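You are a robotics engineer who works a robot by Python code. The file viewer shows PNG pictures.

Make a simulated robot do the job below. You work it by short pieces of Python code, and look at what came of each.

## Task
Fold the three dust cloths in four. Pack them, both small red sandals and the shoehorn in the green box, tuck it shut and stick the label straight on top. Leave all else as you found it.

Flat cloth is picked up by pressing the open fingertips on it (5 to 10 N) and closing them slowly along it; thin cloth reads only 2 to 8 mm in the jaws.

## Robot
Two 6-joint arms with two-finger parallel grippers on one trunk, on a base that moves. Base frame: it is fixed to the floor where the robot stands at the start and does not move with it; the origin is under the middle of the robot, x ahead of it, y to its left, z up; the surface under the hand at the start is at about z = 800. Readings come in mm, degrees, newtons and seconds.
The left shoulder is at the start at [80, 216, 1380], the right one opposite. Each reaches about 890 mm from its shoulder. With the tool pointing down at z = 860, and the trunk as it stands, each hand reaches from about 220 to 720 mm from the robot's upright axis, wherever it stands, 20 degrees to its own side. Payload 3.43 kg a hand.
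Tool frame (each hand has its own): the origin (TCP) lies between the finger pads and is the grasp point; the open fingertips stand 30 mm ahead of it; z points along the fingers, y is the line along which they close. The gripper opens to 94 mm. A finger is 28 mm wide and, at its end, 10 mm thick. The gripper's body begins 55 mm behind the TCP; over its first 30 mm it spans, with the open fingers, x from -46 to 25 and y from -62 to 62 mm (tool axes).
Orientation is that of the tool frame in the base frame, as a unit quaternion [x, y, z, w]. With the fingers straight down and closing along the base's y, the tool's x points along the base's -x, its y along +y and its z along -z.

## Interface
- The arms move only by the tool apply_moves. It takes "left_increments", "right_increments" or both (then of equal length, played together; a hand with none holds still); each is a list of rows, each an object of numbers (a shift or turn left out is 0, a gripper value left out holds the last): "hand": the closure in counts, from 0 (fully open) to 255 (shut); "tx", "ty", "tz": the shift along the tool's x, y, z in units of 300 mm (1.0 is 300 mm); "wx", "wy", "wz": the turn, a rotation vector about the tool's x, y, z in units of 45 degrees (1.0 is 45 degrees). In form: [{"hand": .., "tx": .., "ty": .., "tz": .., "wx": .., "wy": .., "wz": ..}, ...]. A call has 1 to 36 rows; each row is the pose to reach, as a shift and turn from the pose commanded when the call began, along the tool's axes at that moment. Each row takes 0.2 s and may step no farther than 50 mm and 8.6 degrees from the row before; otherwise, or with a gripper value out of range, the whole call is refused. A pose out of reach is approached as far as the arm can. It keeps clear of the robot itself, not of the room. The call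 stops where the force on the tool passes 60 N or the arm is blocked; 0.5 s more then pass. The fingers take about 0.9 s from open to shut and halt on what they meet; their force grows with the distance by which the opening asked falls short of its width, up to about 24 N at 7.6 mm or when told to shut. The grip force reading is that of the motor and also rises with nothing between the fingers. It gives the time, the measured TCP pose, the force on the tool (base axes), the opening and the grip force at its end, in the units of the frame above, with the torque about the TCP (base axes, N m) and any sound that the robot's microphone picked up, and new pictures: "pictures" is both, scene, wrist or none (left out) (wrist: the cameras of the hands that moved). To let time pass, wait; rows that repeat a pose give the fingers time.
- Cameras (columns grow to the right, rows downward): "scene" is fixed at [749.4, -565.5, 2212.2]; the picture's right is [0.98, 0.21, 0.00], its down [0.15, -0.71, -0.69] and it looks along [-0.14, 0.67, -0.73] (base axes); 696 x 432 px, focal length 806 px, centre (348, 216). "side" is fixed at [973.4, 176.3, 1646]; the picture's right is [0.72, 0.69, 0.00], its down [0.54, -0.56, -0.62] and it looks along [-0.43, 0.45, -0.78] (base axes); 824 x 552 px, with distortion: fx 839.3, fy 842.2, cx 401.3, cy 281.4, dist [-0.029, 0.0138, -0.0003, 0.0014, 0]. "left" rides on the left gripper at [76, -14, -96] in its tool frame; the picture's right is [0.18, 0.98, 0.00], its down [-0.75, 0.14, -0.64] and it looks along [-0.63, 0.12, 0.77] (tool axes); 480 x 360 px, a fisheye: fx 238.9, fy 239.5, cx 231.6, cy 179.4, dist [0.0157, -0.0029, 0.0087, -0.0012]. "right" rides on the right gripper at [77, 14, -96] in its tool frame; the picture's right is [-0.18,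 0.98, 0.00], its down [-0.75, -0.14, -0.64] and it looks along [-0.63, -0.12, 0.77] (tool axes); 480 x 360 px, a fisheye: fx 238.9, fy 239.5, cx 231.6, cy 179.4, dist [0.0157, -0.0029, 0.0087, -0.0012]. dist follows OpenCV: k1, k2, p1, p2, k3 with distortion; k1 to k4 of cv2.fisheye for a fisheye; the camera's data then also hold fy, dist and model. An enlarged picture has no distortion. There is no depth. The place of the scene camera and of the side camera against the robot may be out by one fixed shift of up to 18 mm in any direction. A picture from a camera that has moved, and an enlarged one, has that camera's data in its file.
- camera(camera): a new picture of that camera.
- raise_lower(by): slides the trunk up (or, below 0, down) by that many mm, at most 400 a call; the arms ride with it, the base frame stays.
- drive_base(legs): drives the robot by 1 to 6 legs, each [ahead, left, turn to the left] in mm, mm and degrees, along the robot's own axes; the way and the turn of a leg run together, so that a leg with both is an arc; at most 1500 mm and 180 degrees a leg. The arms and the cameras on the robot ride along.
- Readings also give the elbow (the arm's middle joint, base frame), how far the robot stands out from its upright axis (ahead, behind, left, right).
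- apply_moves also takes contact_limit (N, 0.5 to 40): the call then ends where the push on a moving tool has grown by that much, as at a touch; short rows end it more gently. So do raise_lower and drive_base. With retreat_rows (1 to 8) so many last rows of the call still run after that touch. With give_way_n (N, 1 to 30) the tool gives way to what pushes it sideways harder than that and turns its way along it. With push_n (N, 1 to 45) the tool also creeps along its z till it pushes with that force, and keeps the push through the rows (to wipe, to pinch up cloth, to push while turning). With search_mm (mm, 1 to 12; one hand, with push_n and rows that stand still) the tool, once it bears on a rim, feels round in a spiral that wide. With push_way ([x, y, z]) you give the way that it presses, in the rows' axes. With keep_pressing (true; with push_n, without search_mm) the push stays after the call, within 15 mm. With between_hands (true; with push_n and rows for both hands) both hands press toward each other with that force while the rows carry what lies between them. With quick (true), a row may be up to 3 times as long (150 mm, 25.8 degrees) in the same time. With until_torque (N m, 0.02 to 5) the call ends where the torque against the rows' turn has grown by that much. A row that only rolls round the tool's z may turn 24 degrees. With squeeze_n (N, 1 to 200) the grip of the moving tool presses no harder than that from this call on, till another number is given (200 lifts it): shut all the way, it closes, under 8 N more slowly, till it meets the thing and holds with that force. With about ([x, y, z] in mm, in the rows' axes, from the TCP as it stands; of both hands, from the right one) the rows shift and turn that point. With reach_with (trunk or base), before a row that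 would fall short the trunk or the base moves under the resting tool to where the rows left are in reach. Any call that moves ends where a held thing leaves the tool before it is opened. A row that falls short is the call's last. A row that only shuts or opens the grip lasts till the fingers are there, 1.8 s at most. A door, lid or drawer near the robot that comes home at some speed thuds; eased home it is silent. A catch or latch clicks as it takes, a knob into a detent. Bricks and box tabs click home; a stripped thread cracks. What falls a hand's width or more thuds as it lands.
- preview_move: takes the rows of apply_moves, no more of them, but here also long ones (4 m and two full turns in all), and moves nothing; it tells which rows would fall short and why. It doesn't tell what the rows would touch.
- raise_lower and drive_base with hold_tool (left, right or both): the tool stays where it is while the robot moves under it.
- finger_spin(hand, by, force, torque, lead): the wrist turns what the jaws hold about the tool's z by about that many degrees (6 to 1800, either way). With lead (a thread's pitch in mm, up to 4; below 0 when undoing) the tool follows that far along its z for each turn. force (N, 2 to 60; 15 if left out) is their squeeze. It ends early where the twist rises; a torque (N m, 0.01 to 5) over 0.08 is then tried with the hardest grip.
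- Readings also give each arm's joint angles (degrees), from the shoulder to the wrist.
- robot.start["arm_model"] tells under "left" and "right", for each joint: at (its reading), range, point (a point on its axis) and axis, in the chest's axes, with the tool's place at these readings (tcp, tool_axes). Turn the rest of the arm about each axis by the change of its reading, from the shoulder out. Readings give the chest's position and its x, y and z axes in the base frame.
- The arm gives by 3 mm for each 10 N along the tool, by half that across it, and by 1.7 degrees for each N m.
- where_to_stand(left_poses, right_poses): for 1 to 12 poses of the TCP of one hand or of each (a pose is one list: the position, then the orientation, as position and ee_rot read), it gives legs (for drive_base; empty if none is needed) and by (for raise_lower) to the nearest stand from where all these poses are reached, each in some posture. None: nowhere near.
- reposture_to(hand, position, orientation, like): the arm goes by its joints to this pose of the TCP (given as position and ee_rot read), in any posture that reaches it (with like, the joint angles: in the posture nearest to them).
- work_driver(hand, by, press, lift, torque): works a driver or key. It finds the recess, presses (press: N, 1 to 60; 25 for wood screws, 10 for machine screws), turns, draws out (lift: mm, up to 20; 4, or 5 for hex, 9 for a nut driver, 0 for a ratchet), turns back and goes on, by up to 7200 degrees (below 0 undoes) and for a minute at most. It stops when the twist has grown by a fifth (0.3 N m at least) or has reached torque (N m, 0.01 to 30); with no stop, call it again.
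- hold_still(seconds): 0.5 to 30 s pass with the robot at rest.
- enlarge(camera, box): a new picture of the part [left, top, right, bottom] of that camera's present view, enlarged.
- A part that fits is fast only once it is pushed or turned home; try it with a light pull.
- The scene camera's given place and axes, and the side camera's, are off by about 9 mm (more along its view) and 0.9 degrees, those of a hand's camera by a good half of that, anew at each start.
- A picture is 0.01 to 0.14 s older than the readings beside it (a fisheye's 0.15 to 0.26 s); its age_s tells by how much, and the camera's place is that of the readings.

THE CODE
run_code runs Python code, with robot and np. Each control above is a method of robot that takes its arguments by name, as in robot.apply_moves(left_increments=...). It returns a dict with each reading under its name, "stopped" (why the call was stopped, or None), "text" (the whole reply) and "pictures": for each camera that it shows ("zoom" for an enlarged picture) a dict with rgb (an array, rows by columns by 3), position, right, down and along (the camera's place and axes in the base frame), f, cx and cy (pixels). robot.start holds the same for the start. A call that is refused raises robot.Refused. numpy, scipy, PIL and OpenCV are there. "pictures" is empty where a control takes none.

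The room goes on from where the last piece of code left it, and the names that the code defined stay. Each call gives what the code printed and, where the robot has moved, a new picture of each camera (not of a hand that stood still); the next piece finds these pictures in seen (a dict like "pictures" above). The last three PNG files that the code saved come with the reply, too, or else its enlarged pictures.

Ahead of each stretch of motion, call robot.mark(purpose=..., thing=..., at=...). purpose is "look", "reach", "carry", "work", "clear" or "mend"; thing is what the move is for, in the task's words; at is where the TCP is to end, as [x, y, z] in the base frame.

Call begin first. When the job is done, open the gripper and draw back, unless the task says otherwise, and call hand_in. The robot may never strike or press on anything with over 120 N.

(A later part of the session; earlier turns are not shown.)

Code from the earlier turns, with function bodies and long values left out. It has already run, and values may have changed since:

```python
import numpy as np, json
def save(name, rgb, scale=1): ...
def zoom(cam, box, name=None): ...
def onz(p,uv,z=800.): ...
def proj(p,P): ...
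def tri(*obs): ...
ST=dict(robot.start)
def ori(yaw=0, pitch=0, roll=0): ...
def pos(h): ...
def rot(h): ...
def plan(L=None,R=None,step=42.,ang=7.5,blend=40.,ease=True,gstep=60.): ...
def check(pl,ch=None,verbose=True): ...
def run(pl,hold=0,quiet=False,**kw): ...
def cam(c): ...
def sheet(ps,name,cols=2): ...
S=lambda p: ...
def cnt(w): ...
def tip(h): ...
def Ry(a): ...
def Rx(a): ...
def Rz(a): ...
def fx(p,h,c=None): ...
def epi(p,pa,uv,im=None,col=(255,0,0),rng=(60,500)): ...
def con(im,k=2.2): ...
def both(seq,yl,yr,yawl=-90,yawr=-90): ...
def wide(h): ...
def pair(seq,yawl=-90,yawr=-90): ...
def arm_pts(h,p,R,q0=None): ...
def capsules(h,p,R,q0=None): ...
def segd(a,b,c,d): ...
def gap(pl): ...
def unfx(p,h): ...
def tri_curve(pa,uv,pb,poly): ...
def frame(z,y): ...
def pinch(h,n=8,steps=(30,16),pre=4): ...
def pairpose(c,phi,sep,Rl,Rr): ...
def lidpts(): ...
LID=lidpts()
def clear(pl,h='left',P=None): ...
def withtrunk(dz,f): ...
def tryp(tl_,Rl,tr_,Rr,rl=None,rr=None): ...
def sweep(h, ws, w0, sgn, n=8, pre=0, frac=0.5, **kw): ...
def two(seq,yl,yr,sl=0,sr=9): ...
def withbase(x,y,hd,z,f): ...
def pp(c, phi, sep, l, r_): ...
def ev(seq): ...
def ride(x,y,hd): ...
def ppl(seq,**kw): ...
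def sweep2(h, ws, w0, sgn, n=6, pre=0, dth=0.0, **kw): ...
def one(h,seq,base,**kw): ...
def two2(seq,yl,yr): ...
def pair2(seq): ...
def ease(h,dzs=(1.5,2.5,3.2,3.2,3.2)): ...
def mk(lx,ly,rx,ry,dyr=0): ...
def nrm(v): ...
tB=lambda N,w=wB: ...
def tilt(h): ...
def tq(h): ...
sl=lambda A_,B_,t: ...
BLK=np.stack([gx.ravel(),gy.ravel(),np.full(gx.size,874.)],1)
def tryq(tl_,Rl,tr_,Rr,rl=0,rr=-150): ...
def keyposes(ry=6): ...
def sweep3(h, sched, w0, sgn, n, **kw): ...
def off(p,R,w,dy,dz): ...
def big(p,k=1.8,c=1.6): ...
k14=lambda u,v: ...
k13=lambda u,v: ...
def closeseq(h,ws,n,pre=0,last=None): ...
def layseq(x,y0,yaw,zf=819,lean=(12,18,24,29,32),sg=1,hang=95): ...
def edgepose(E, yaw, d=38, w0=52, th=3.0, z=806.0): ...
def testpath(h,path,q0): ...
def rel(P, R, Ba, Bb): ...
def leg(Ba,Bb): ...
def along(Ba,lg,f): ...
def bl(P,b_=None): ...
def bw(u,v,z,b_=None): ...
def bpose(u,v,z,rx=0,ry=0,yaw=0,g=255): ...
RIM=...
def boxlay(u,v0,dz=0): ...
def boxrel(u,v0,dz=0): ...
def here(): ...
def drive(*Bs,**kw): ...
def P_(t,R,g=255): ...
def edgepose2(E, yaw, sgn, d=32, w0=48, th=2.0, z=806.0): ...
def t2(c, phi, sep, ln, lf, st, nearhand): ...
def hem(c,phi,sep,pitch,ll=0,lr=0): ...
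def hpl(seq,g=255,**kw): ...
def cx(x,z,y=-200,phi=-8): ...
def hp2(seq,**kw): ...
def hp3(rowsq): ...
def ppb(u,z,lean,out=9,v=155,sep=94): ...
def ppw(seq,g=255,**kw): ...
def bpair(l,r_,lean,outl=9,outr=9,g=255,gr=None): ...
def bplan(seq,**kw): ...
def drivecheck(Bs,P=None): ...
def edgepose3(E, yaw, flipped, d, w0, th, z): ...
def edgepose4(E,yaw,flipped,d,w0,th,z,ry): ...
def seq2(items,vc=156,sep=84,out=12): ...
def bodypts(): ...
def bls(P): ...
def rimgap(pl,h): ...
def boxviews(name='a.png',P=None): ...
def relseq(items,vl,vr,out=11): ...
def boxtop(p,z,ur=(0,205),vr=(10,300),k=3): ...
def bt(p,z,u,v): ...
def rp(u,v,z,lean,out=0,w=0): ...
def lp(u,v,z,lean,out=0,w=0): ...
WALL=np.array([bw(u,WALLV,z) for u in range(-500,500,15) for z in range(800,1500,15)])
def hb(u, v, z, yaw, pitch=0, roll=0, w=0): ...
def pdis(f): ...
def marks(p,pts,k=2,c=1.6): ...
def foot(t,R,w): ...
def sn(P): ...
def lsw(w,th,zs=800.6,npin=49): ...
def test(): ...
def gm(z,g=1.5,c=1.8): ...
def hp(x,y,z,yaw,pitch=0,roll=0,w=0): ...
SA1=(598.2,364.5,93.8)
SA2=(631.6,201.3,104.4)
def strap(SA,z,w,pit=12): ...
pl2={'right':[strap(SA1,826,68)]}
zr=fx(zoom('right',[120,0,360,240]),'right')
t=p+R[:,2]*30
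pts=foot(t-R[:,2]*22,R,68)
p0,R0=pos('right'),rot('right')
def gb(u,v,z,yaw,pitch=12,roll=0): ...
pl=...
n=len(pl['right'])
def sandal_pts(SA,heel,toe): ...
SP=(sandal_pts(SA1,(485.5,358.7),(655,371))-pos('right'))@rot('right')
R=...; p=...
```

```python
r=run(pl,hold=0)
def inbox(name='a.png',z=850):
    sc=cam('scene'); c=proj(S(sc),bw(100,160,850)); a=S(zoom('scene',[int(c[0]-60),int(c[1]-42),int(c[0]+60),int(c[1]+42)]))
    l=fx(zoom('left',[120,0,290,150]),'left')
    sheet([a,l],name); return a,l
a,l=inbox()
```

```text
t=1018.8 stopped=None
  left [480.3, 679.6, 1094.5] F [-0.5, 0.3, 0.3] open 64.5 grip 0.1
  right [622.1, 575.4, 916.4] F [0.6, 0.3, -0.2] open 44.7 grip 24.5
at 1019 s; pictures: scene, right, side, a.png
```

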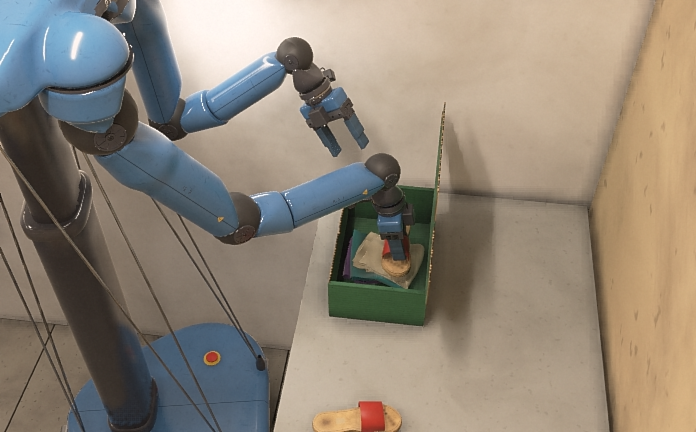

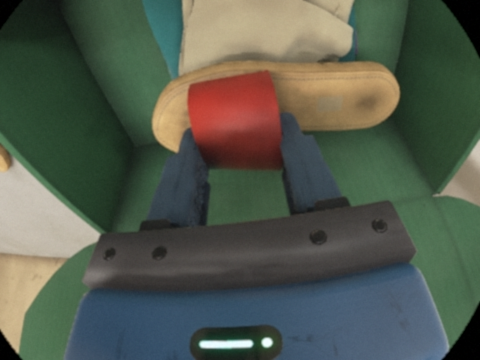

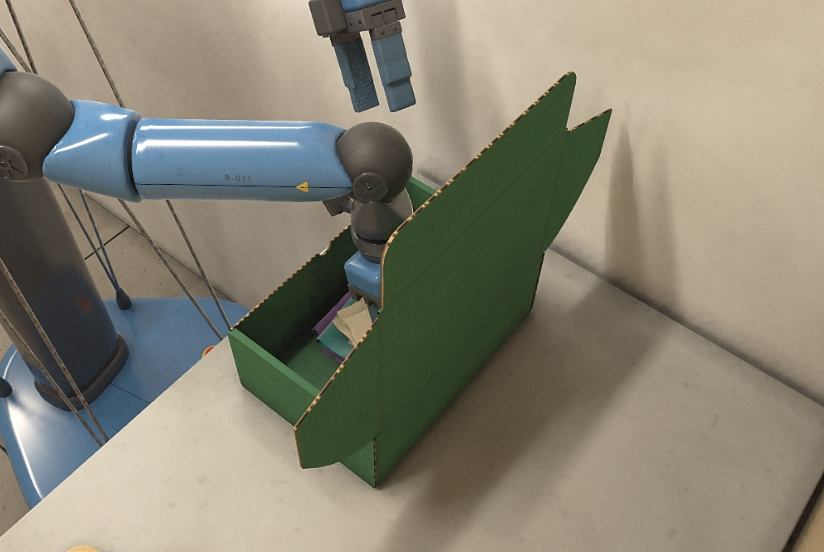

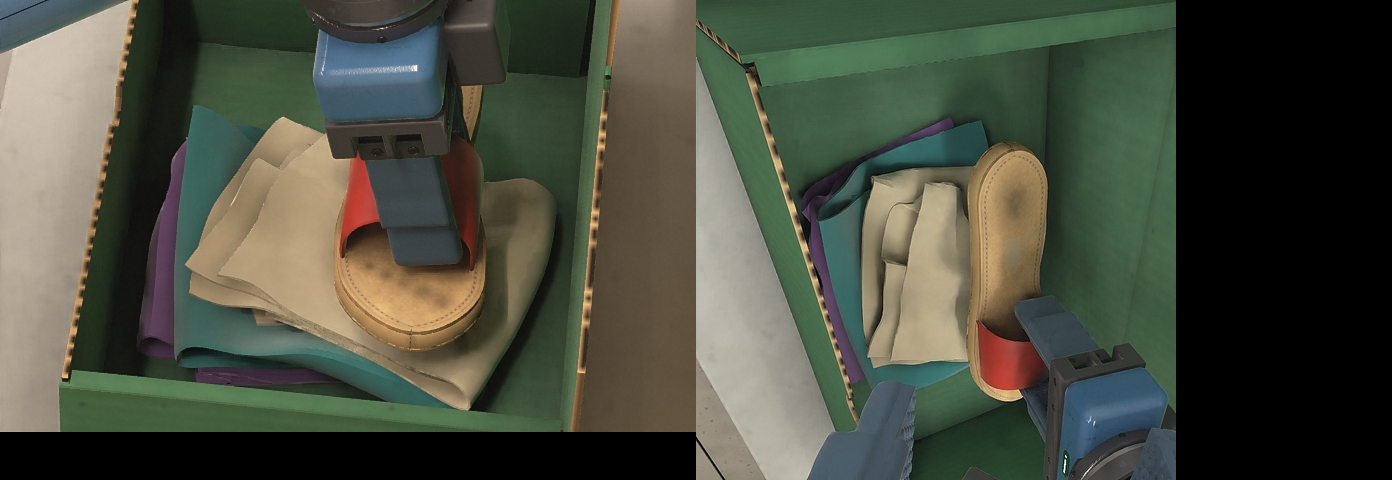

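```python
r=run({'right':[gb(140,137,876,0),gb(140,137,866,0)]},quiet=True)
r=run({'right':[gb(140,137,z,0) for z in (861,857,854,851)]},contact_limit=5)
print(bl(tip('right')))
a,l=inbox()
```

```text
t=1021.3 stopped=stopped in row 4 (right hand): the force on the tool changed by as much as was asked; the commanded pose now lies on the row's line, as far along as the tool got
  left [480.3, 679.7, 1094.4] F [-0.5, 0.3, 0.3] open 64.5 grip 0.1
  right [622.7, 574.1, 882.7] F [1.1, 1.0, 1.8] open 44.7 grip 23.8
[139.96 136.51 853.35]
at 1021 s; pictures: scene, right, side, a.png
```

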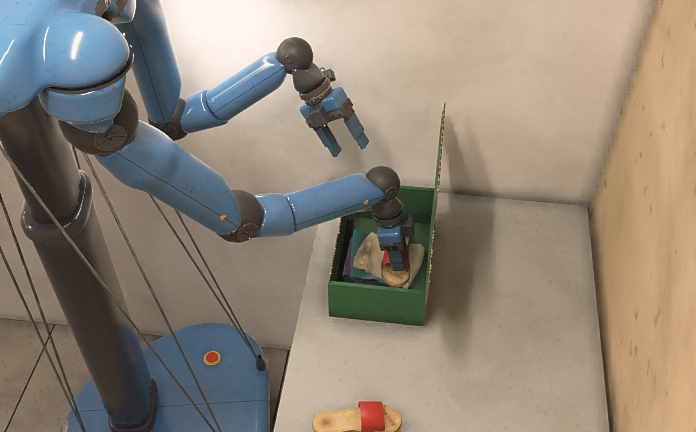

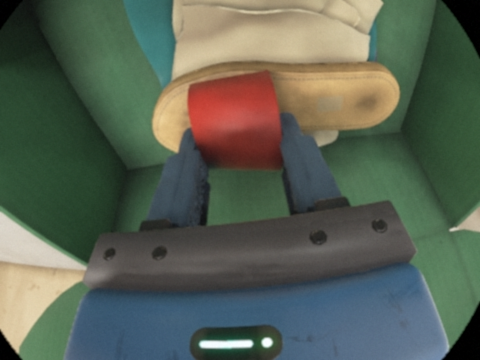

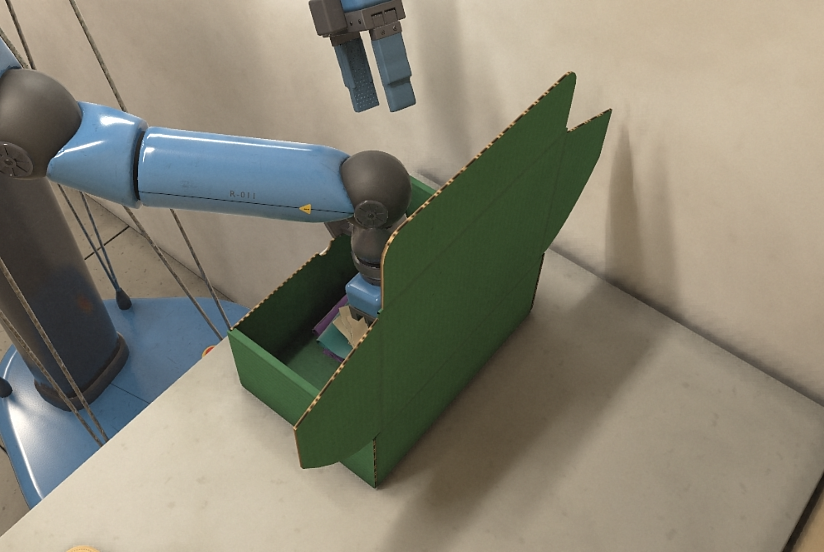

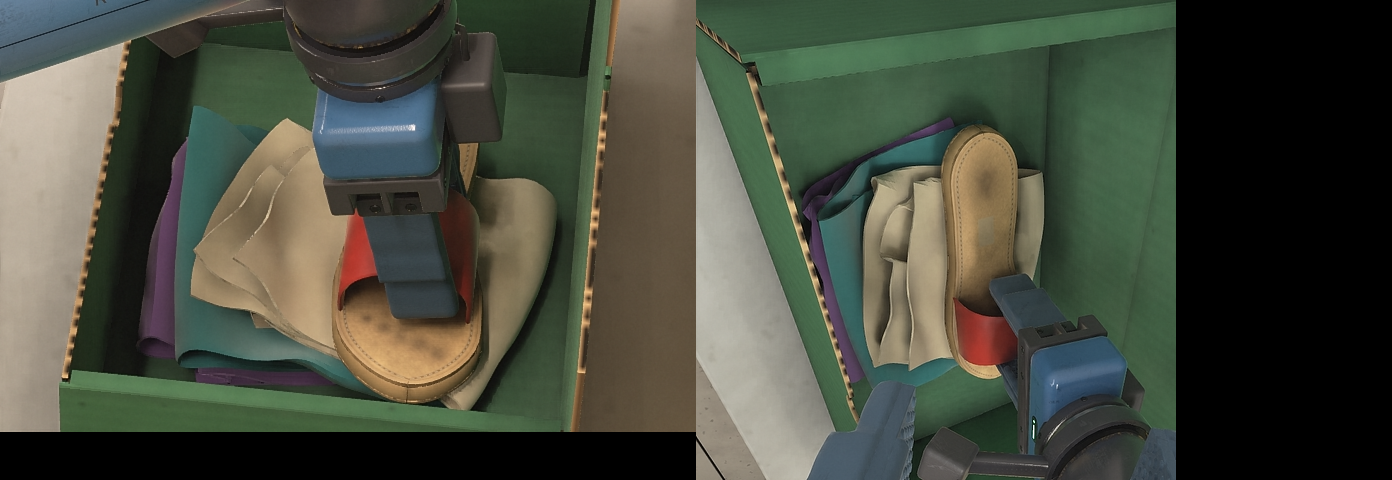

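```python
robot.mark(purpose='clear',thing='first small red sandal',at=[float(x) for x in hb(125,125,930,8,12)[0]])
r=run({'right':[hb(140,137,854,0,12,0,62),hb(139,137,858,0,12,0,66)]},quiet=True)
pl=plan(R=[hb(130,137,905,0,12,0,68),hb(118,100,950,18,12,0,68),hb(112,-80,950,65,12,0,68),hp(631,225,905,102,12,0,68),strap(SA2,870,68)],step=44)
check(pl); n=len(pl['right']); g_=gap({**pl,'left':[(pos('left'),rot('left'),80)]*n}); c1=clear(pl,'right',LID); c2=clear(pl,'right',RIM)
assert min(g_,c1,c2)>10
robot.mark(purpose='reach',thing='second small red sandal',at=[float(x) for x in strap(SA2,826,68)[0]])
r=run(pl)
zr=fx(zoom('right',[120,0,360,240]),'right')
p,R,g=strap(SA2,826,68); t=p+R[:,2]*30
save('b.png',marks(zr,foot(t-R[:,2]*22,R,68),c=1.0))
a,l=inbox()
```

```text
right 17 rows; worst ik err 0.0 
   qmin [ -26.01    8.37    0.     65.75   -7.55 -103.25 -114.74] qmax [ 26.93  23.75   0.   100.52  12.27 -80.1   38.14] 
   qend [  26.93   15.08    0.     77.19   10.88  -97.39 -114.74]
least gap between arms 67 (parts 7,1) at row 0
right arm to obstacle: 30 (part 3, row 10)
right arm to obstacle: 29 (part 7, row 7)
t=1026.2 stopped=None
  left [480.2, 679.6, 1094.5] F [0.3, 0.8, -0.1] open 64.5 grip 0.1
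  right [632.5, 194.9, 897.7] F [0.5, -1.8, 0.8] open 68.7 grip 0.2
at 1026 s; pictures: scene, right, side, b.png, a.png
```

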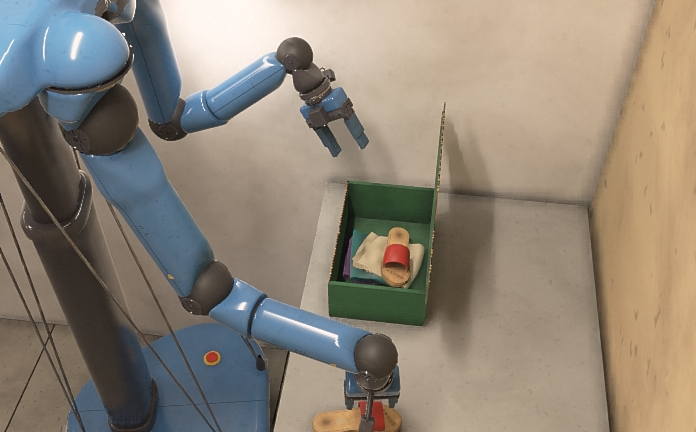

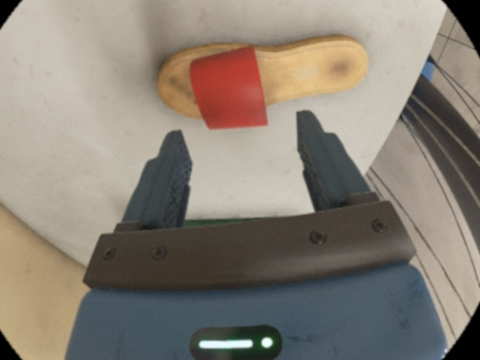

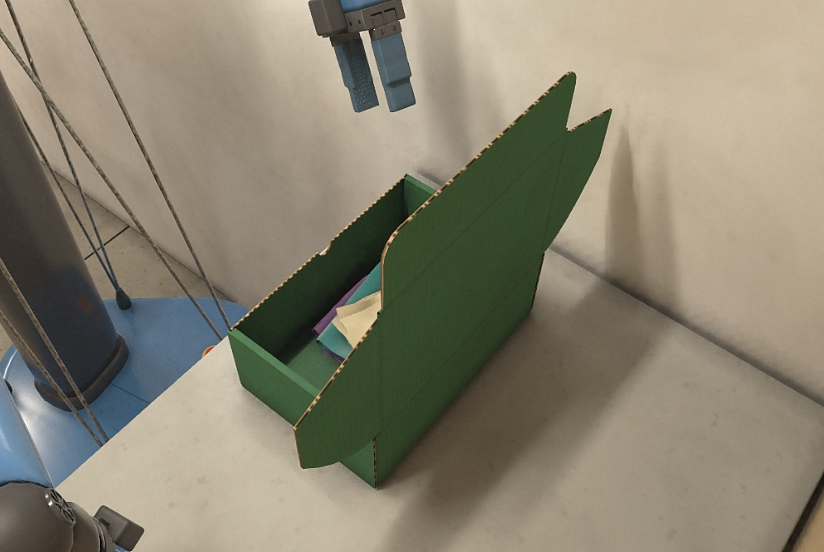

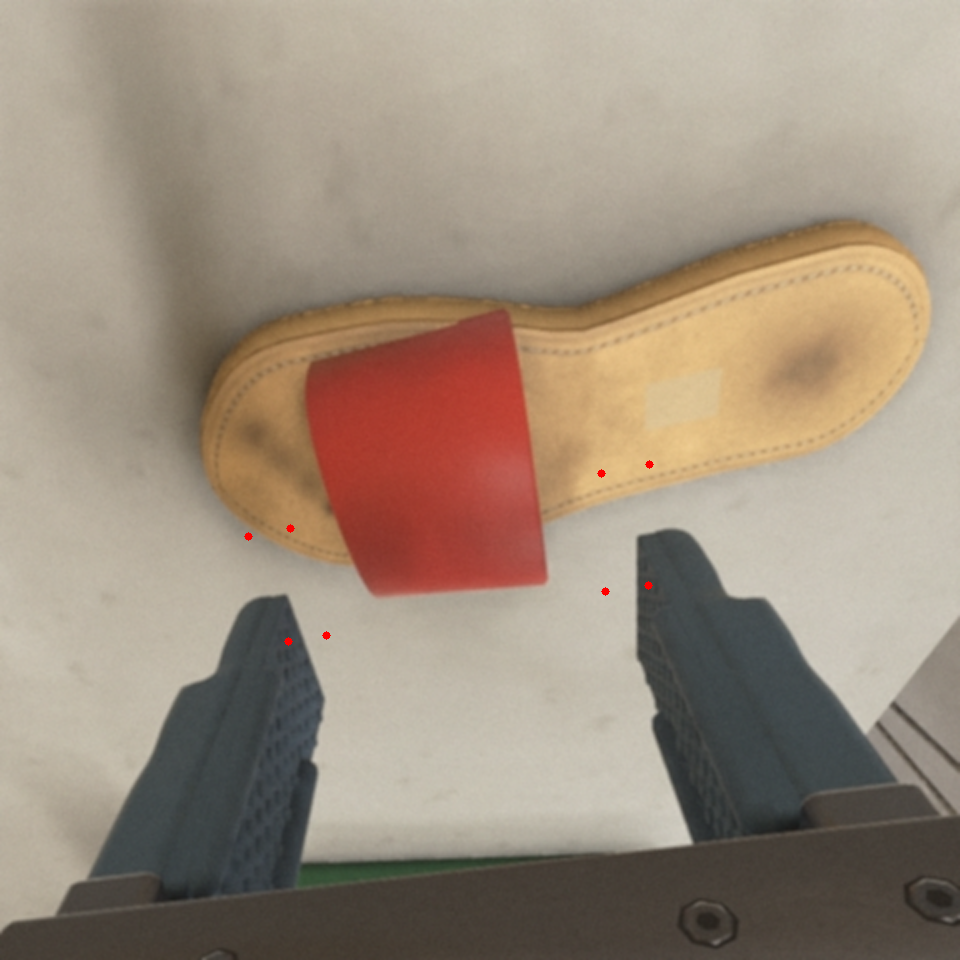

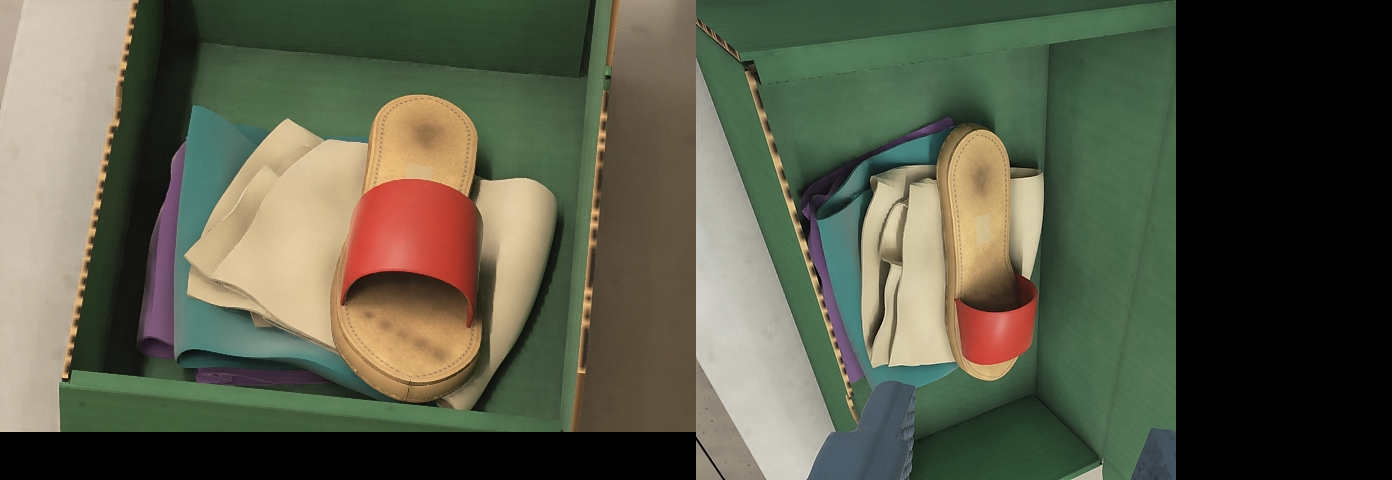

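```python
H2=onz(zr,(810/2,366/2),813); K2=onz(zr,(683/2,398/2),814); f1=onz(zr,(510/2,312/2),814); print(H2,K2,f1)
ya=np.degrees(np.arctan2(*(K2-H2)[1::-1])); print('axis by heel spot/sticker',ya)
er=[onz(zr,(u/2,v/2),851) for u,v in [(536,490),(545,560)]]; ef=[onz(zr,(u/2,v/2),847) for u,v in [(335,500),(360,565)]]
print(er,ef)
for P in er+ef: print(np.round([(P[:2]-np.array(SA2[:2]))@np.array([np.cos(np.radians(14.4)),np.sin(np.radians(14.4))]),(P[:2]-np.array(SA2[:2]))@np.array([-np.sin(np.radians(14.4)),np.cos(np.radians(14.4))])],1))
```

```text
[550.11 169.04 813.  ] [577.51 177.47 814.  ] [621.29 161.53 814.  ]
axis by heel spot/sticker 17.086862870427137
[array([616.52, 180.21, 851.  ]), array([611.35, 197.37, 851.  ])] [array([657.62, 187.23, 847.  ]), array([652.69, 203.84, 847.  ])]
[-19.8 -16.7]
[-20.6   1.2]
[ 21.7 -20.1]
[21.1 -2.8]
at 1026 s; pictures: none, as the robot has not moved
```

```python
SA2=(633.5,195.0,106.8)
r=run({'right':[strap(SA2,854,66),strap(SA2,834,62),strap(SA2,826,58)]},quiet=True)
p0,R0=pos('right'),rot('right')
r=run({'right':[(p0,R0,255)]})
assert 38<ST['right_opening']<52
ax=np.array([np.cos(np.radians(16.8)),np.sin(np.radians(16.8))]); c=np.array(SA2[:2])
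SP=(sandal_pts(SA2,c-ax*113,c+ax*57)-pos('right'))@rot('right')
u0,v0,_=bl(tip('right'))
pl=plan(R=[gb(u0,v0+4,875,102),gb(104,-110,965,72),gb(80,30,982,35),gb(70,125,962,5),gb(68,139,915,0),gb(68,139,880,0)],step=44)
check(pl); n=len(pl['right']); g_=gap({**pl,'left':[(pos('left'),rot('left'),80)]*n}); clear(pl,'right',LID); clear(pl,'right',RIM)
for p,R,g in pl['right']:
    Q=bls(p+SP@R.T); print(np.round(Q.min(0)),np.round(Q.max(0)))
pl2={'right':[gb(68,139,856,0)]}; clear(pl2,'right',RIM); print(rimgap(pl2,'right'))
print([np.round(bl(onz(a,uv,z))) for uv,z in [((332,325),842),((368,140),846),((484,215),868)]])
```

```text
t=1028.7 stopped=None
  left [480.2, 679.7, 1094.5] F [0.6, 2.0, 0.4] open 64.5 grip 0.1
  right [633.7, 193.8, 855.5] F [2.0, -2.2, 0.9] open 44.4 grip 23.6
right 18 rows; worst ik err 0.0 
   qmin [ -31.32    6.18    0.     71.94   -8.16 -106.63 -117.33] qmax [ 26.74  15.84   0.   108.3   12.34 -85.43  42.85] 
   qend [-31.32  14.62   0.    79.61  -8.16 -85.43  42.85]
least gap between arms 35 (parts 7,3) at row 15
right arm to obstacle: 47 (part 3, row 5)
right arm to obstacle: 40 (part 7, row 17)
[   4. -287.  821.] [ 174. -203.  835.]
[   3. -269.  854.] [ 173. -189.  869.]
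[  -1. -234.  876.] [ 170. -166.  890.]
[  -4. -207.  897.] [ 167. -139.  911.]
[  -7. -180.  918.] [164. -99. 932.]
[  -9. -151.  934.] [158. -58. 949.]
[  -9. -127.  941.] [153. -23. 956.]
[  -9. -103.  945.] [145.  13. 960.]
[ -7. -79. 948.] [138.  47. 963.]
[ -3. -55. 952.] [131.  83. 966.]
[  1. -29. 953.] [124. 118. 967.]
[  5.  -8. 951.] [117. 148. 965.]
[ 11.  12. 947.] [112. 176. 962.]
[ 18.  34. 942.] [108. 202. 957.]
[ 26.  52. 936.] [104. 223. 950.]
[ 32.  73. 915.] [100. 244. 929.]
[ 29.  82. 874.] [ 97. 252. 889.]
[ 29.  82. 854.] [ 97. 252. 868.]
right arm to obstacle: 35 (part 7, row 0)
[29.]
[array([ 97., 105., 842.]), array([102., 209., 846.]), array([157., 153., 868.])]
at 1029 s; pictures: scene, right, side
```

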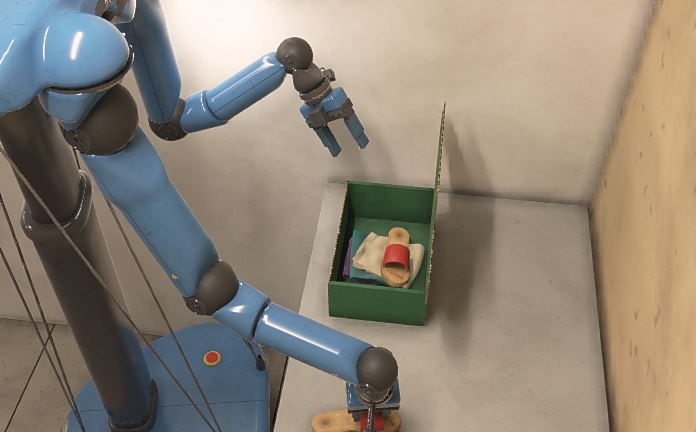

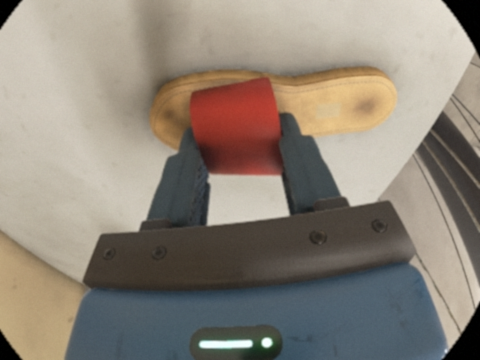

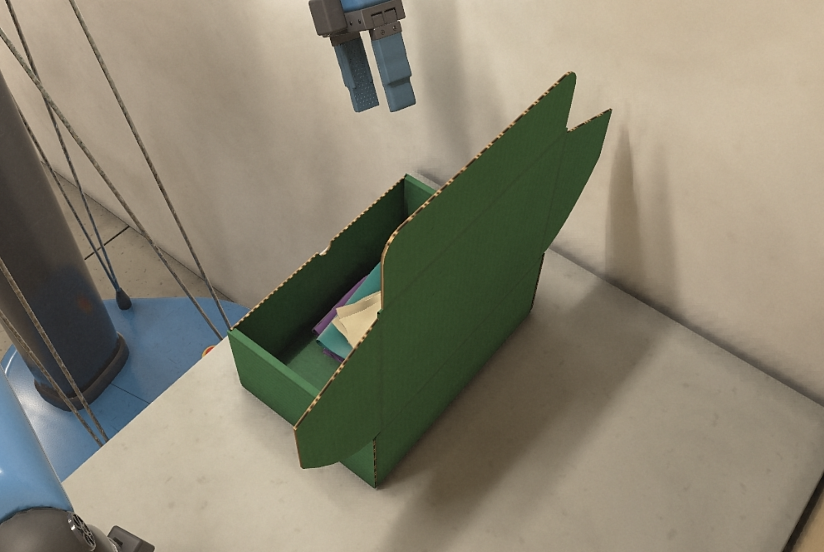

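```python
pl=plan(R=[gb(u0,v0+4,875,102),gb(104,-110,965,72),gb(80,30,982,35),gb(68,125,962,5),gb(66,139,915,0),gb(66,139,886,0)],step=44)
robot.mark(purpose='carry',thing='second small red sandal',at=[float(x) for x in hb(66,139,860,0,12)[0]])
r=run(pl)
zr=fx(zoom('right',[120,0,420,220]),'right'); save('b.png',zr['rgb'],2)
a,l=inbox()
```

```text
t=1033.3 stopped=None
  left [480.2, 679.7, 1094.5] F [0.7, 1.8, 0.9] open 64.5 grip 0.0
  right [547.2, 569.9, 918.1] F [1.8, -0.2, -0.7] open 44.4 grip 23.8
at 1033 s; pictures: scene, right, side, b.png, a.png
```

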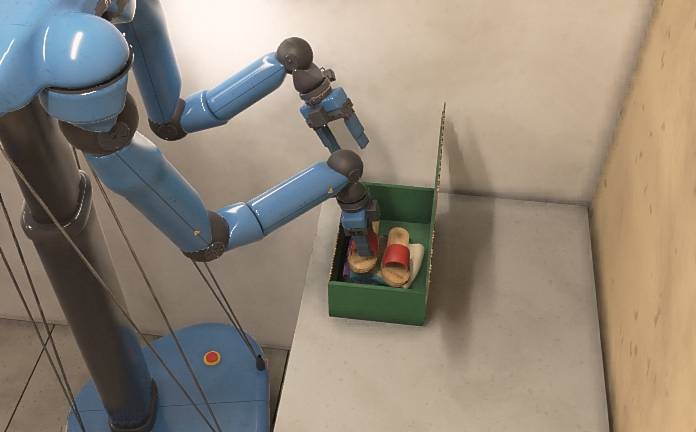

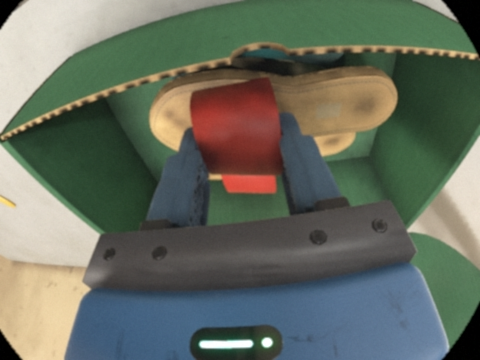

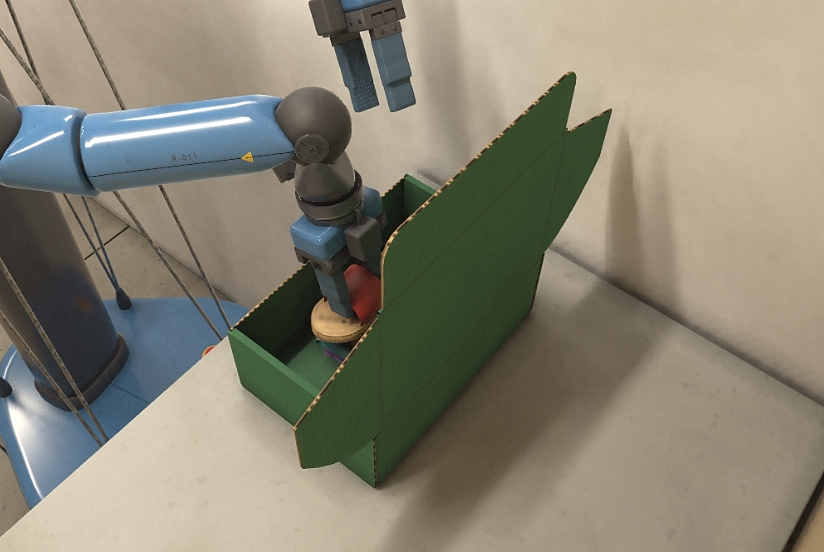

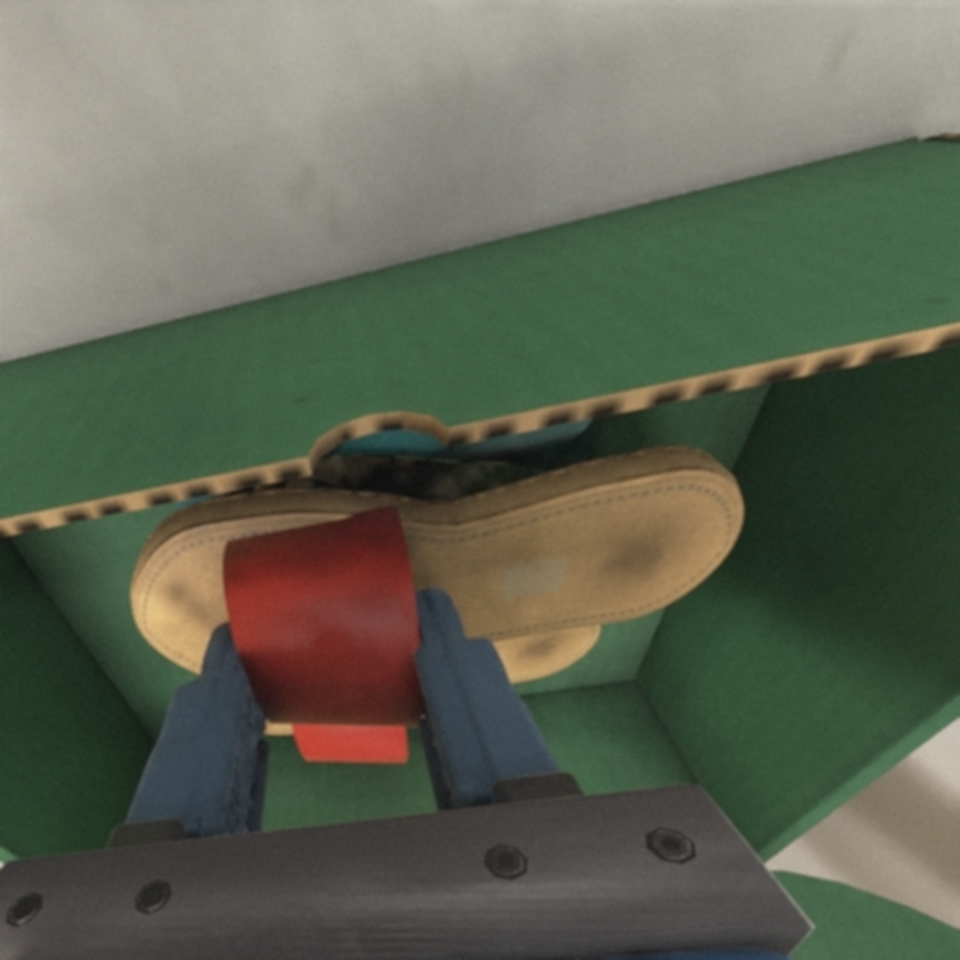

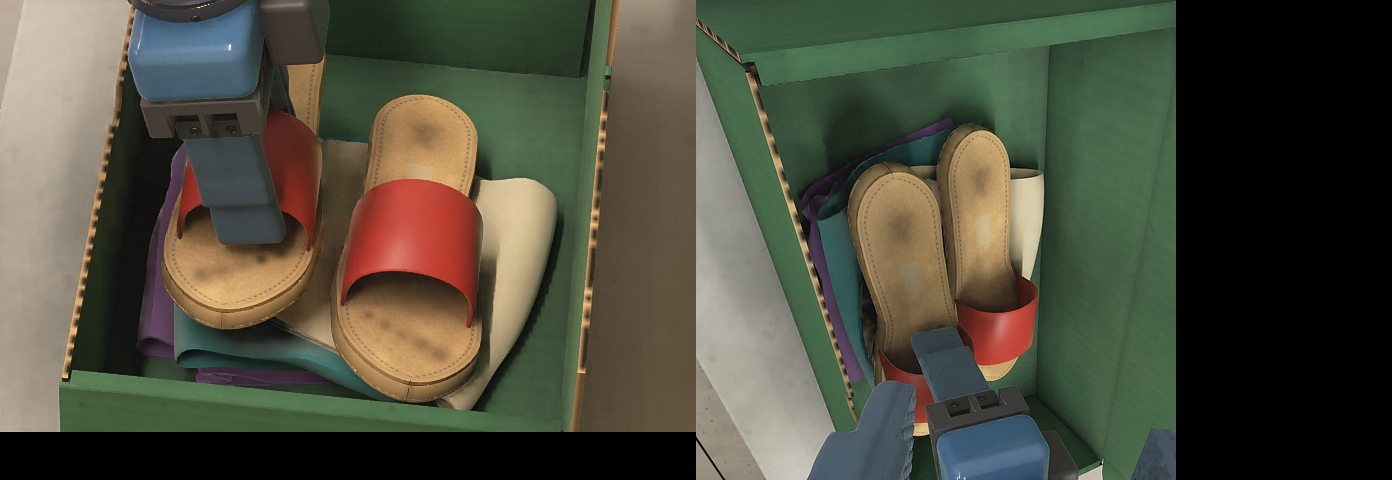

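```python
r=run({'right':[gb(68,139,878,0),gb(68,139,870,0)]},quiet=True)
r=run({'right':[gb(68,139,z,0) for z in (865,861,858,855)]},contact_limit=5)
zt=bl(tip('right'))[2]; print(bl(tip('right')))
robot.mark(purpose='clear',thing='second small red sandal',at=[float(x) for x in hb(62,130,940,8,12)[0]])
r=run({'right':[hb(68,139,zt+1,0,12,0,62),hb(67,139,zt+5,0,12,0,66)]},quiet=True)
a,l=inbox()
```

```text
t=1035.1 stopped=None
  left [480.1, 679.7, 1094.6] F [0.8, 1.6, 0.8] open 64.5 grip 0.0
  right [550.9, 571.8, 885.2] F [-0.1, -0.2, 2.8] open 44.4 grip 24.3
[ 68.47 139.24 855.91]
at 1036 s; pictures: scene, right, side, a.png
```

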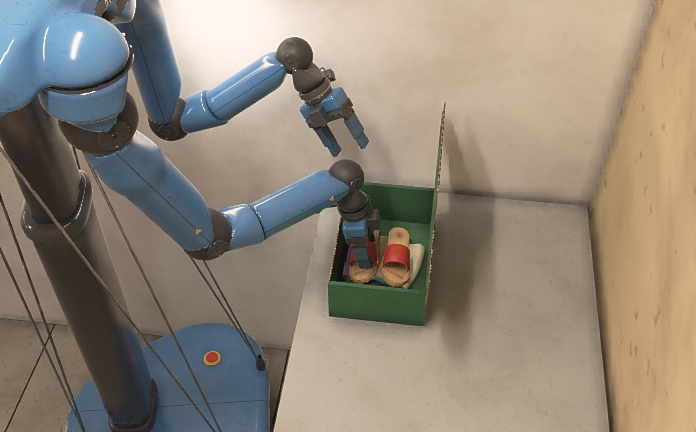

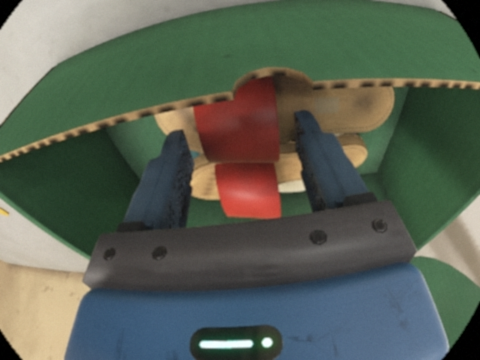

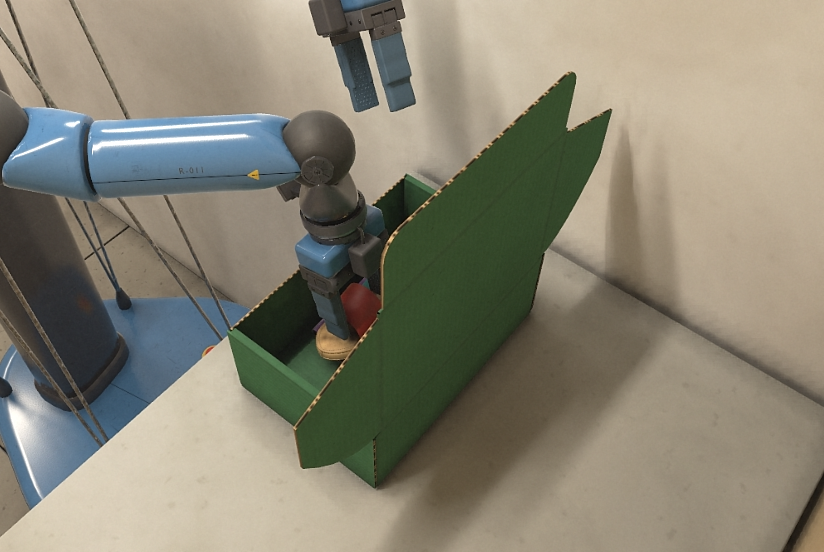

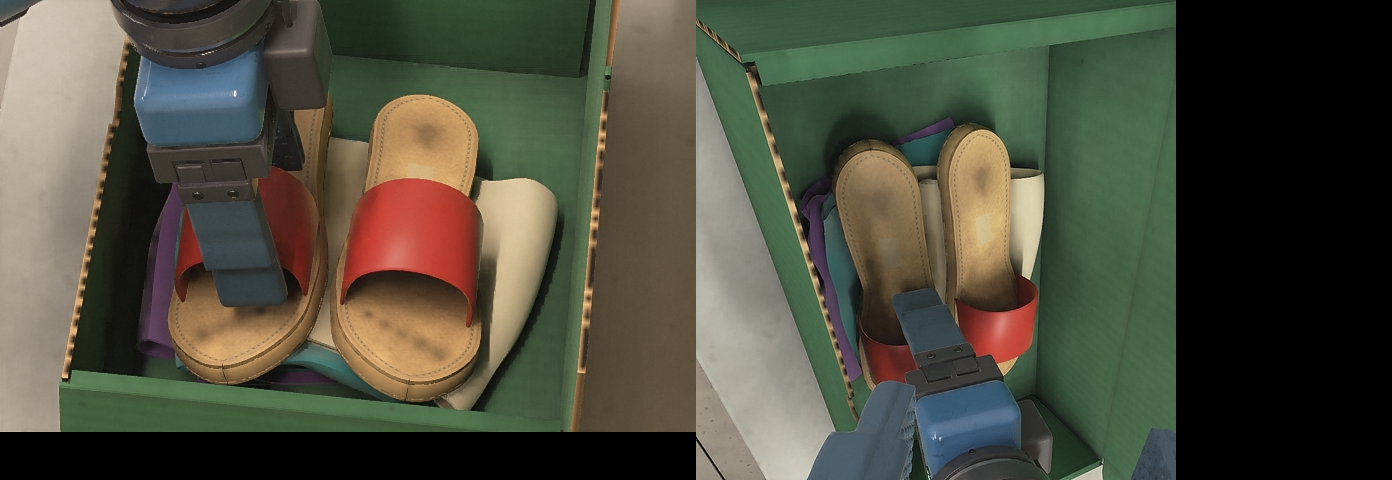

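```python
SH=np.array([658.,50.]); ySH=27.6
pl=plan(R=[hb(60,139,908,0,12,0,66),hb(72,90,955,4,12,0,64),hb(120,-150,940,14,8,0,60),hp(SH[0]-4,SH[1]+25,880,ySH-2,3,0,58),hp(SH[0],SH[1],850,ySH,0,0,58)],step=46)
check(pl); n=len(pl['right']); g_=gap({**pl,'left':[(pos('left'),rot('left'),80)]*n}); c1=clear(pl,'right',LID); c2=clear(pl,'right',RIM); c3=clear(pl,'right',BLK)
check({'right':[hp(SH[0],SH[1],801,ySH,0,0,58)]})
assert min(g_,c1,c2,c3)>10
robot.mark(purpose='reach',thing='shoehorn',at=[658.,50.,832.])
r=run(pl)
zr=fx(zoom('right',[110,0,370,220]),'right'); save('b.png',zr['rgb'],2)
a,l=inbox()
```

```text
right 15 rows; worst ik err 0.0 
   qmin [ -31.7     5.81    0.     61.58   -8.24 -100.03  -50.46] qmax [ 38.54  23.74   0.   103.52   2.78 -85.32  42.85] 
   qend [ 38.54  23.74   0.    61.58  -0.01 -85.32 -50.46]
least gap between arms 42 (parts 7,2) at row 0
right arm to obstacle: 54 (part 5, row 7)
right arm to obstacle: 29 (part 7, row 4)
right arm to obstacle: 144 (part 4, row 14)
right 1 rows; worst ik err 0.0 
   qmin [ 38.54  27.12   0.    46.92  -0.01 -74.04 -50.46] qmax [ 38.54  27.12   0.    46.92  -0.01 -74.04 -50.46] 
   qend [ 38.54  27.12   0.    46.92  -0.01 -74.04 -50.46]
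t=1039.6 stopped=None
  left [479.9, 680.0, 1094.4] F [0.9, 1.4, 1.2] open 64.5 grip 0.0
  right [655.0, 49.4, 879.8] F [1.7, -1.8, 1.5] open 57.3 grip 0.0
at 1040 s; pictures: scene, right, side, b.png, a.png
```

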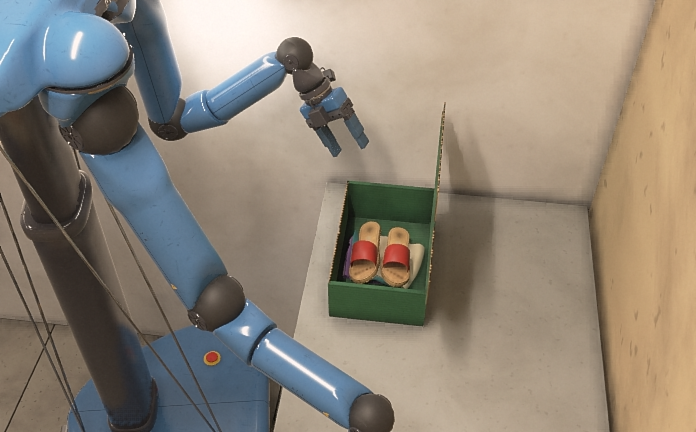

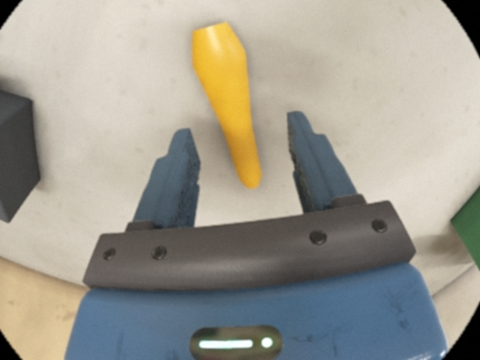

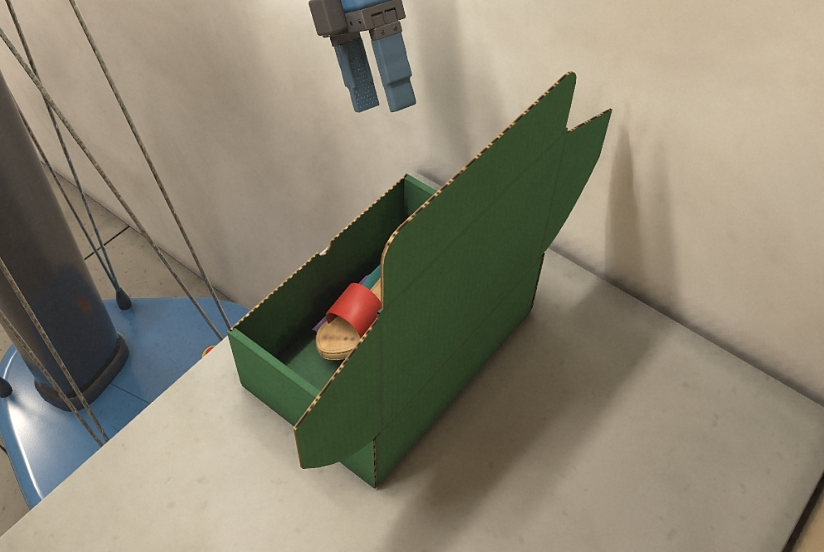

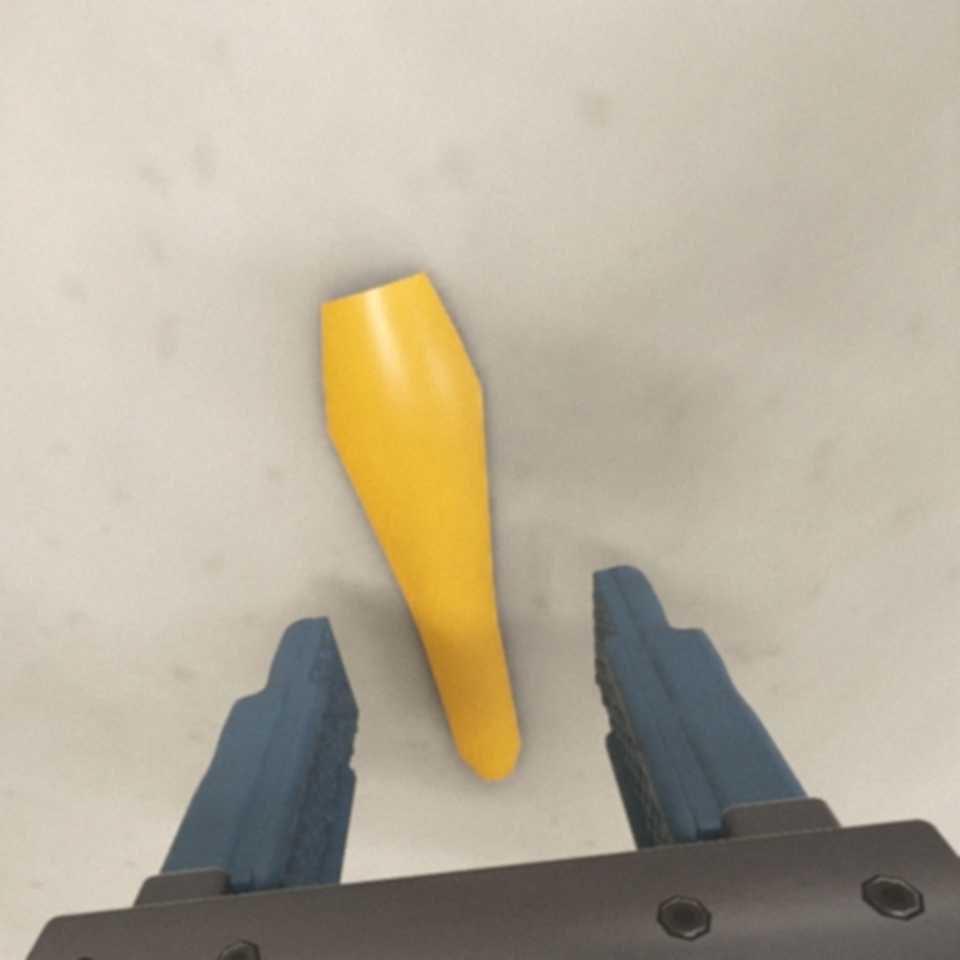

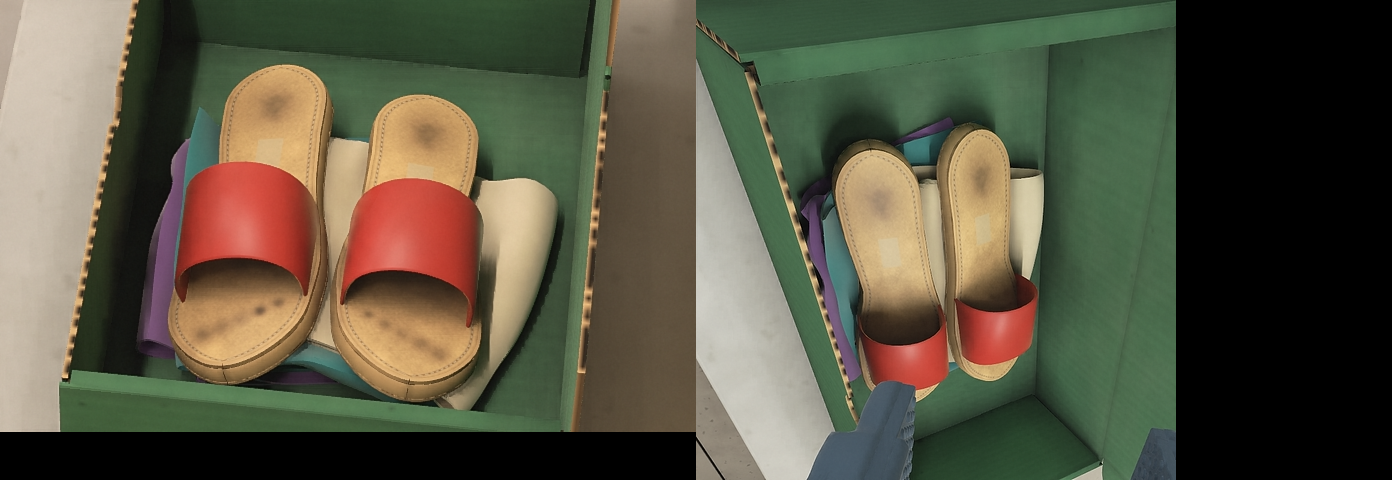

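```python
O={k:onz(zr,(u/2,v/2),802) for k,(u,v) in dict(e1=(322,304),e2=(426,273),w1=(328,430),w2=(482,388),m1=(392,565),m2=(492,550),n1=(420,625),n2=(497,615),t1=(457,750),t2=(520,742),tip=(493,780)).items()}
for k,v in O.items(): print(k,np.round(v,1))
e=(O['e1']+O['e2'])/2; axs=(O['tip']-e); Ls=np.linalg.norm(axs); axs/=Ls; print(Ls,np.degrees(np.arctan2(axs[1],axs[0])))
for a_,b_ in (('w1','w2'),('m1','m2'),('n1','n2'),('t1','t2')):
    c=(O[a_]+O[b_])/2; print(a_,round((c-e)@axs,1),round(np.cross(axs,O[b_]-O[a_])[2],1),round(np.cross(axs,c-e)[2],1))
for nm,ua,ub in [('heel2 spot',(274,103),(884-696,202)),('heel1 spot',(427,131),(981-696,182)),('sticker2',(268,150),(889-696,252)),('sticker1',(418,175),(983-696,229)),('toe1',(408,385),(992-696,378))]:
    t=tri((a,ua),(l,ub)); print(nm,np.round(bl(t[0]),1),np.round(t[1],1))
```

```text
e1 [605.5   1.1 802. ]
e2 [593.1  22.2 802. ]
w1 [631.    7.3 802. ]
w2 [610.6  41.6 802. ]
m1 [661.   31.8 802. ]
m2 [648.2  58.  802. ]
n1 [677.4  44.9 802. ]
n2 [667.   66.6 802. ]
t1 [722.1  71.7 802. ]
t2 [711.7  92.1 802. ]
tip [732.   89.3 802. ]
153.74127543215639 30.339421739624694
w1 25.0 39.9 0.2
m1 64.5 29.2 0.8
n1 85.2 23.9 1.3
t1 137.0 22.8 1.3
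heel2 spot [ 60.7 228.6 844.3] [3.1 3.1]
heel1 spot [128.4 225.3 838.8] [1.9 1.9]
sticker2 [ 60.  201.1 842.7] [1.8 1.8]
sticker1 [127.3 198.2 839.7] [2.4 2.4]
toe1 [132.   79.1 839.3] [0.1 0.1]
at 1040 s; pictures: none, as the robot has not moved
```

```python
G=np.array([674.7,57.0]); ySH=30.3
r=run({'right':[hp(666,53,835,29,0,0,50),hp(*G,816,ySH,0,0,44),hp(*G,805,ySH,0,0,40),hp(*G,801.6,ySH,0,0,38)]})
print(tip('right'))
p0,R0=pos('right'),rot('right')
r=run({'right':[(p0,R0,255)]})
zr=fx(zoom('right',[110,0,370,220]),'right'); save('b.png',zr['rgb'],2)
```

```text
t=1041.2 stopped=None
  left [480.3, 679.6, 1094.4] F [0.2, 1.6, 1.2] open 64.5 grip 0.0
  right [674.9, 56.6, 831.2] F [0.5, -0.6, 1.4] open 37.5 grip 0.0
[674.84  56.58 801.2 ]
t=1041.8 stopped=None
  left [480.2, 679.7, 1094.4] F [0.1, 1.7, 1.3] open 64.5 grip 0.0
  right [674.9, 56.6, 831.2] F [0.6, -0.7, 1.7] open 24.9 grip 23.9
at 1042 s; pictures: scene, right, side, b.png
```

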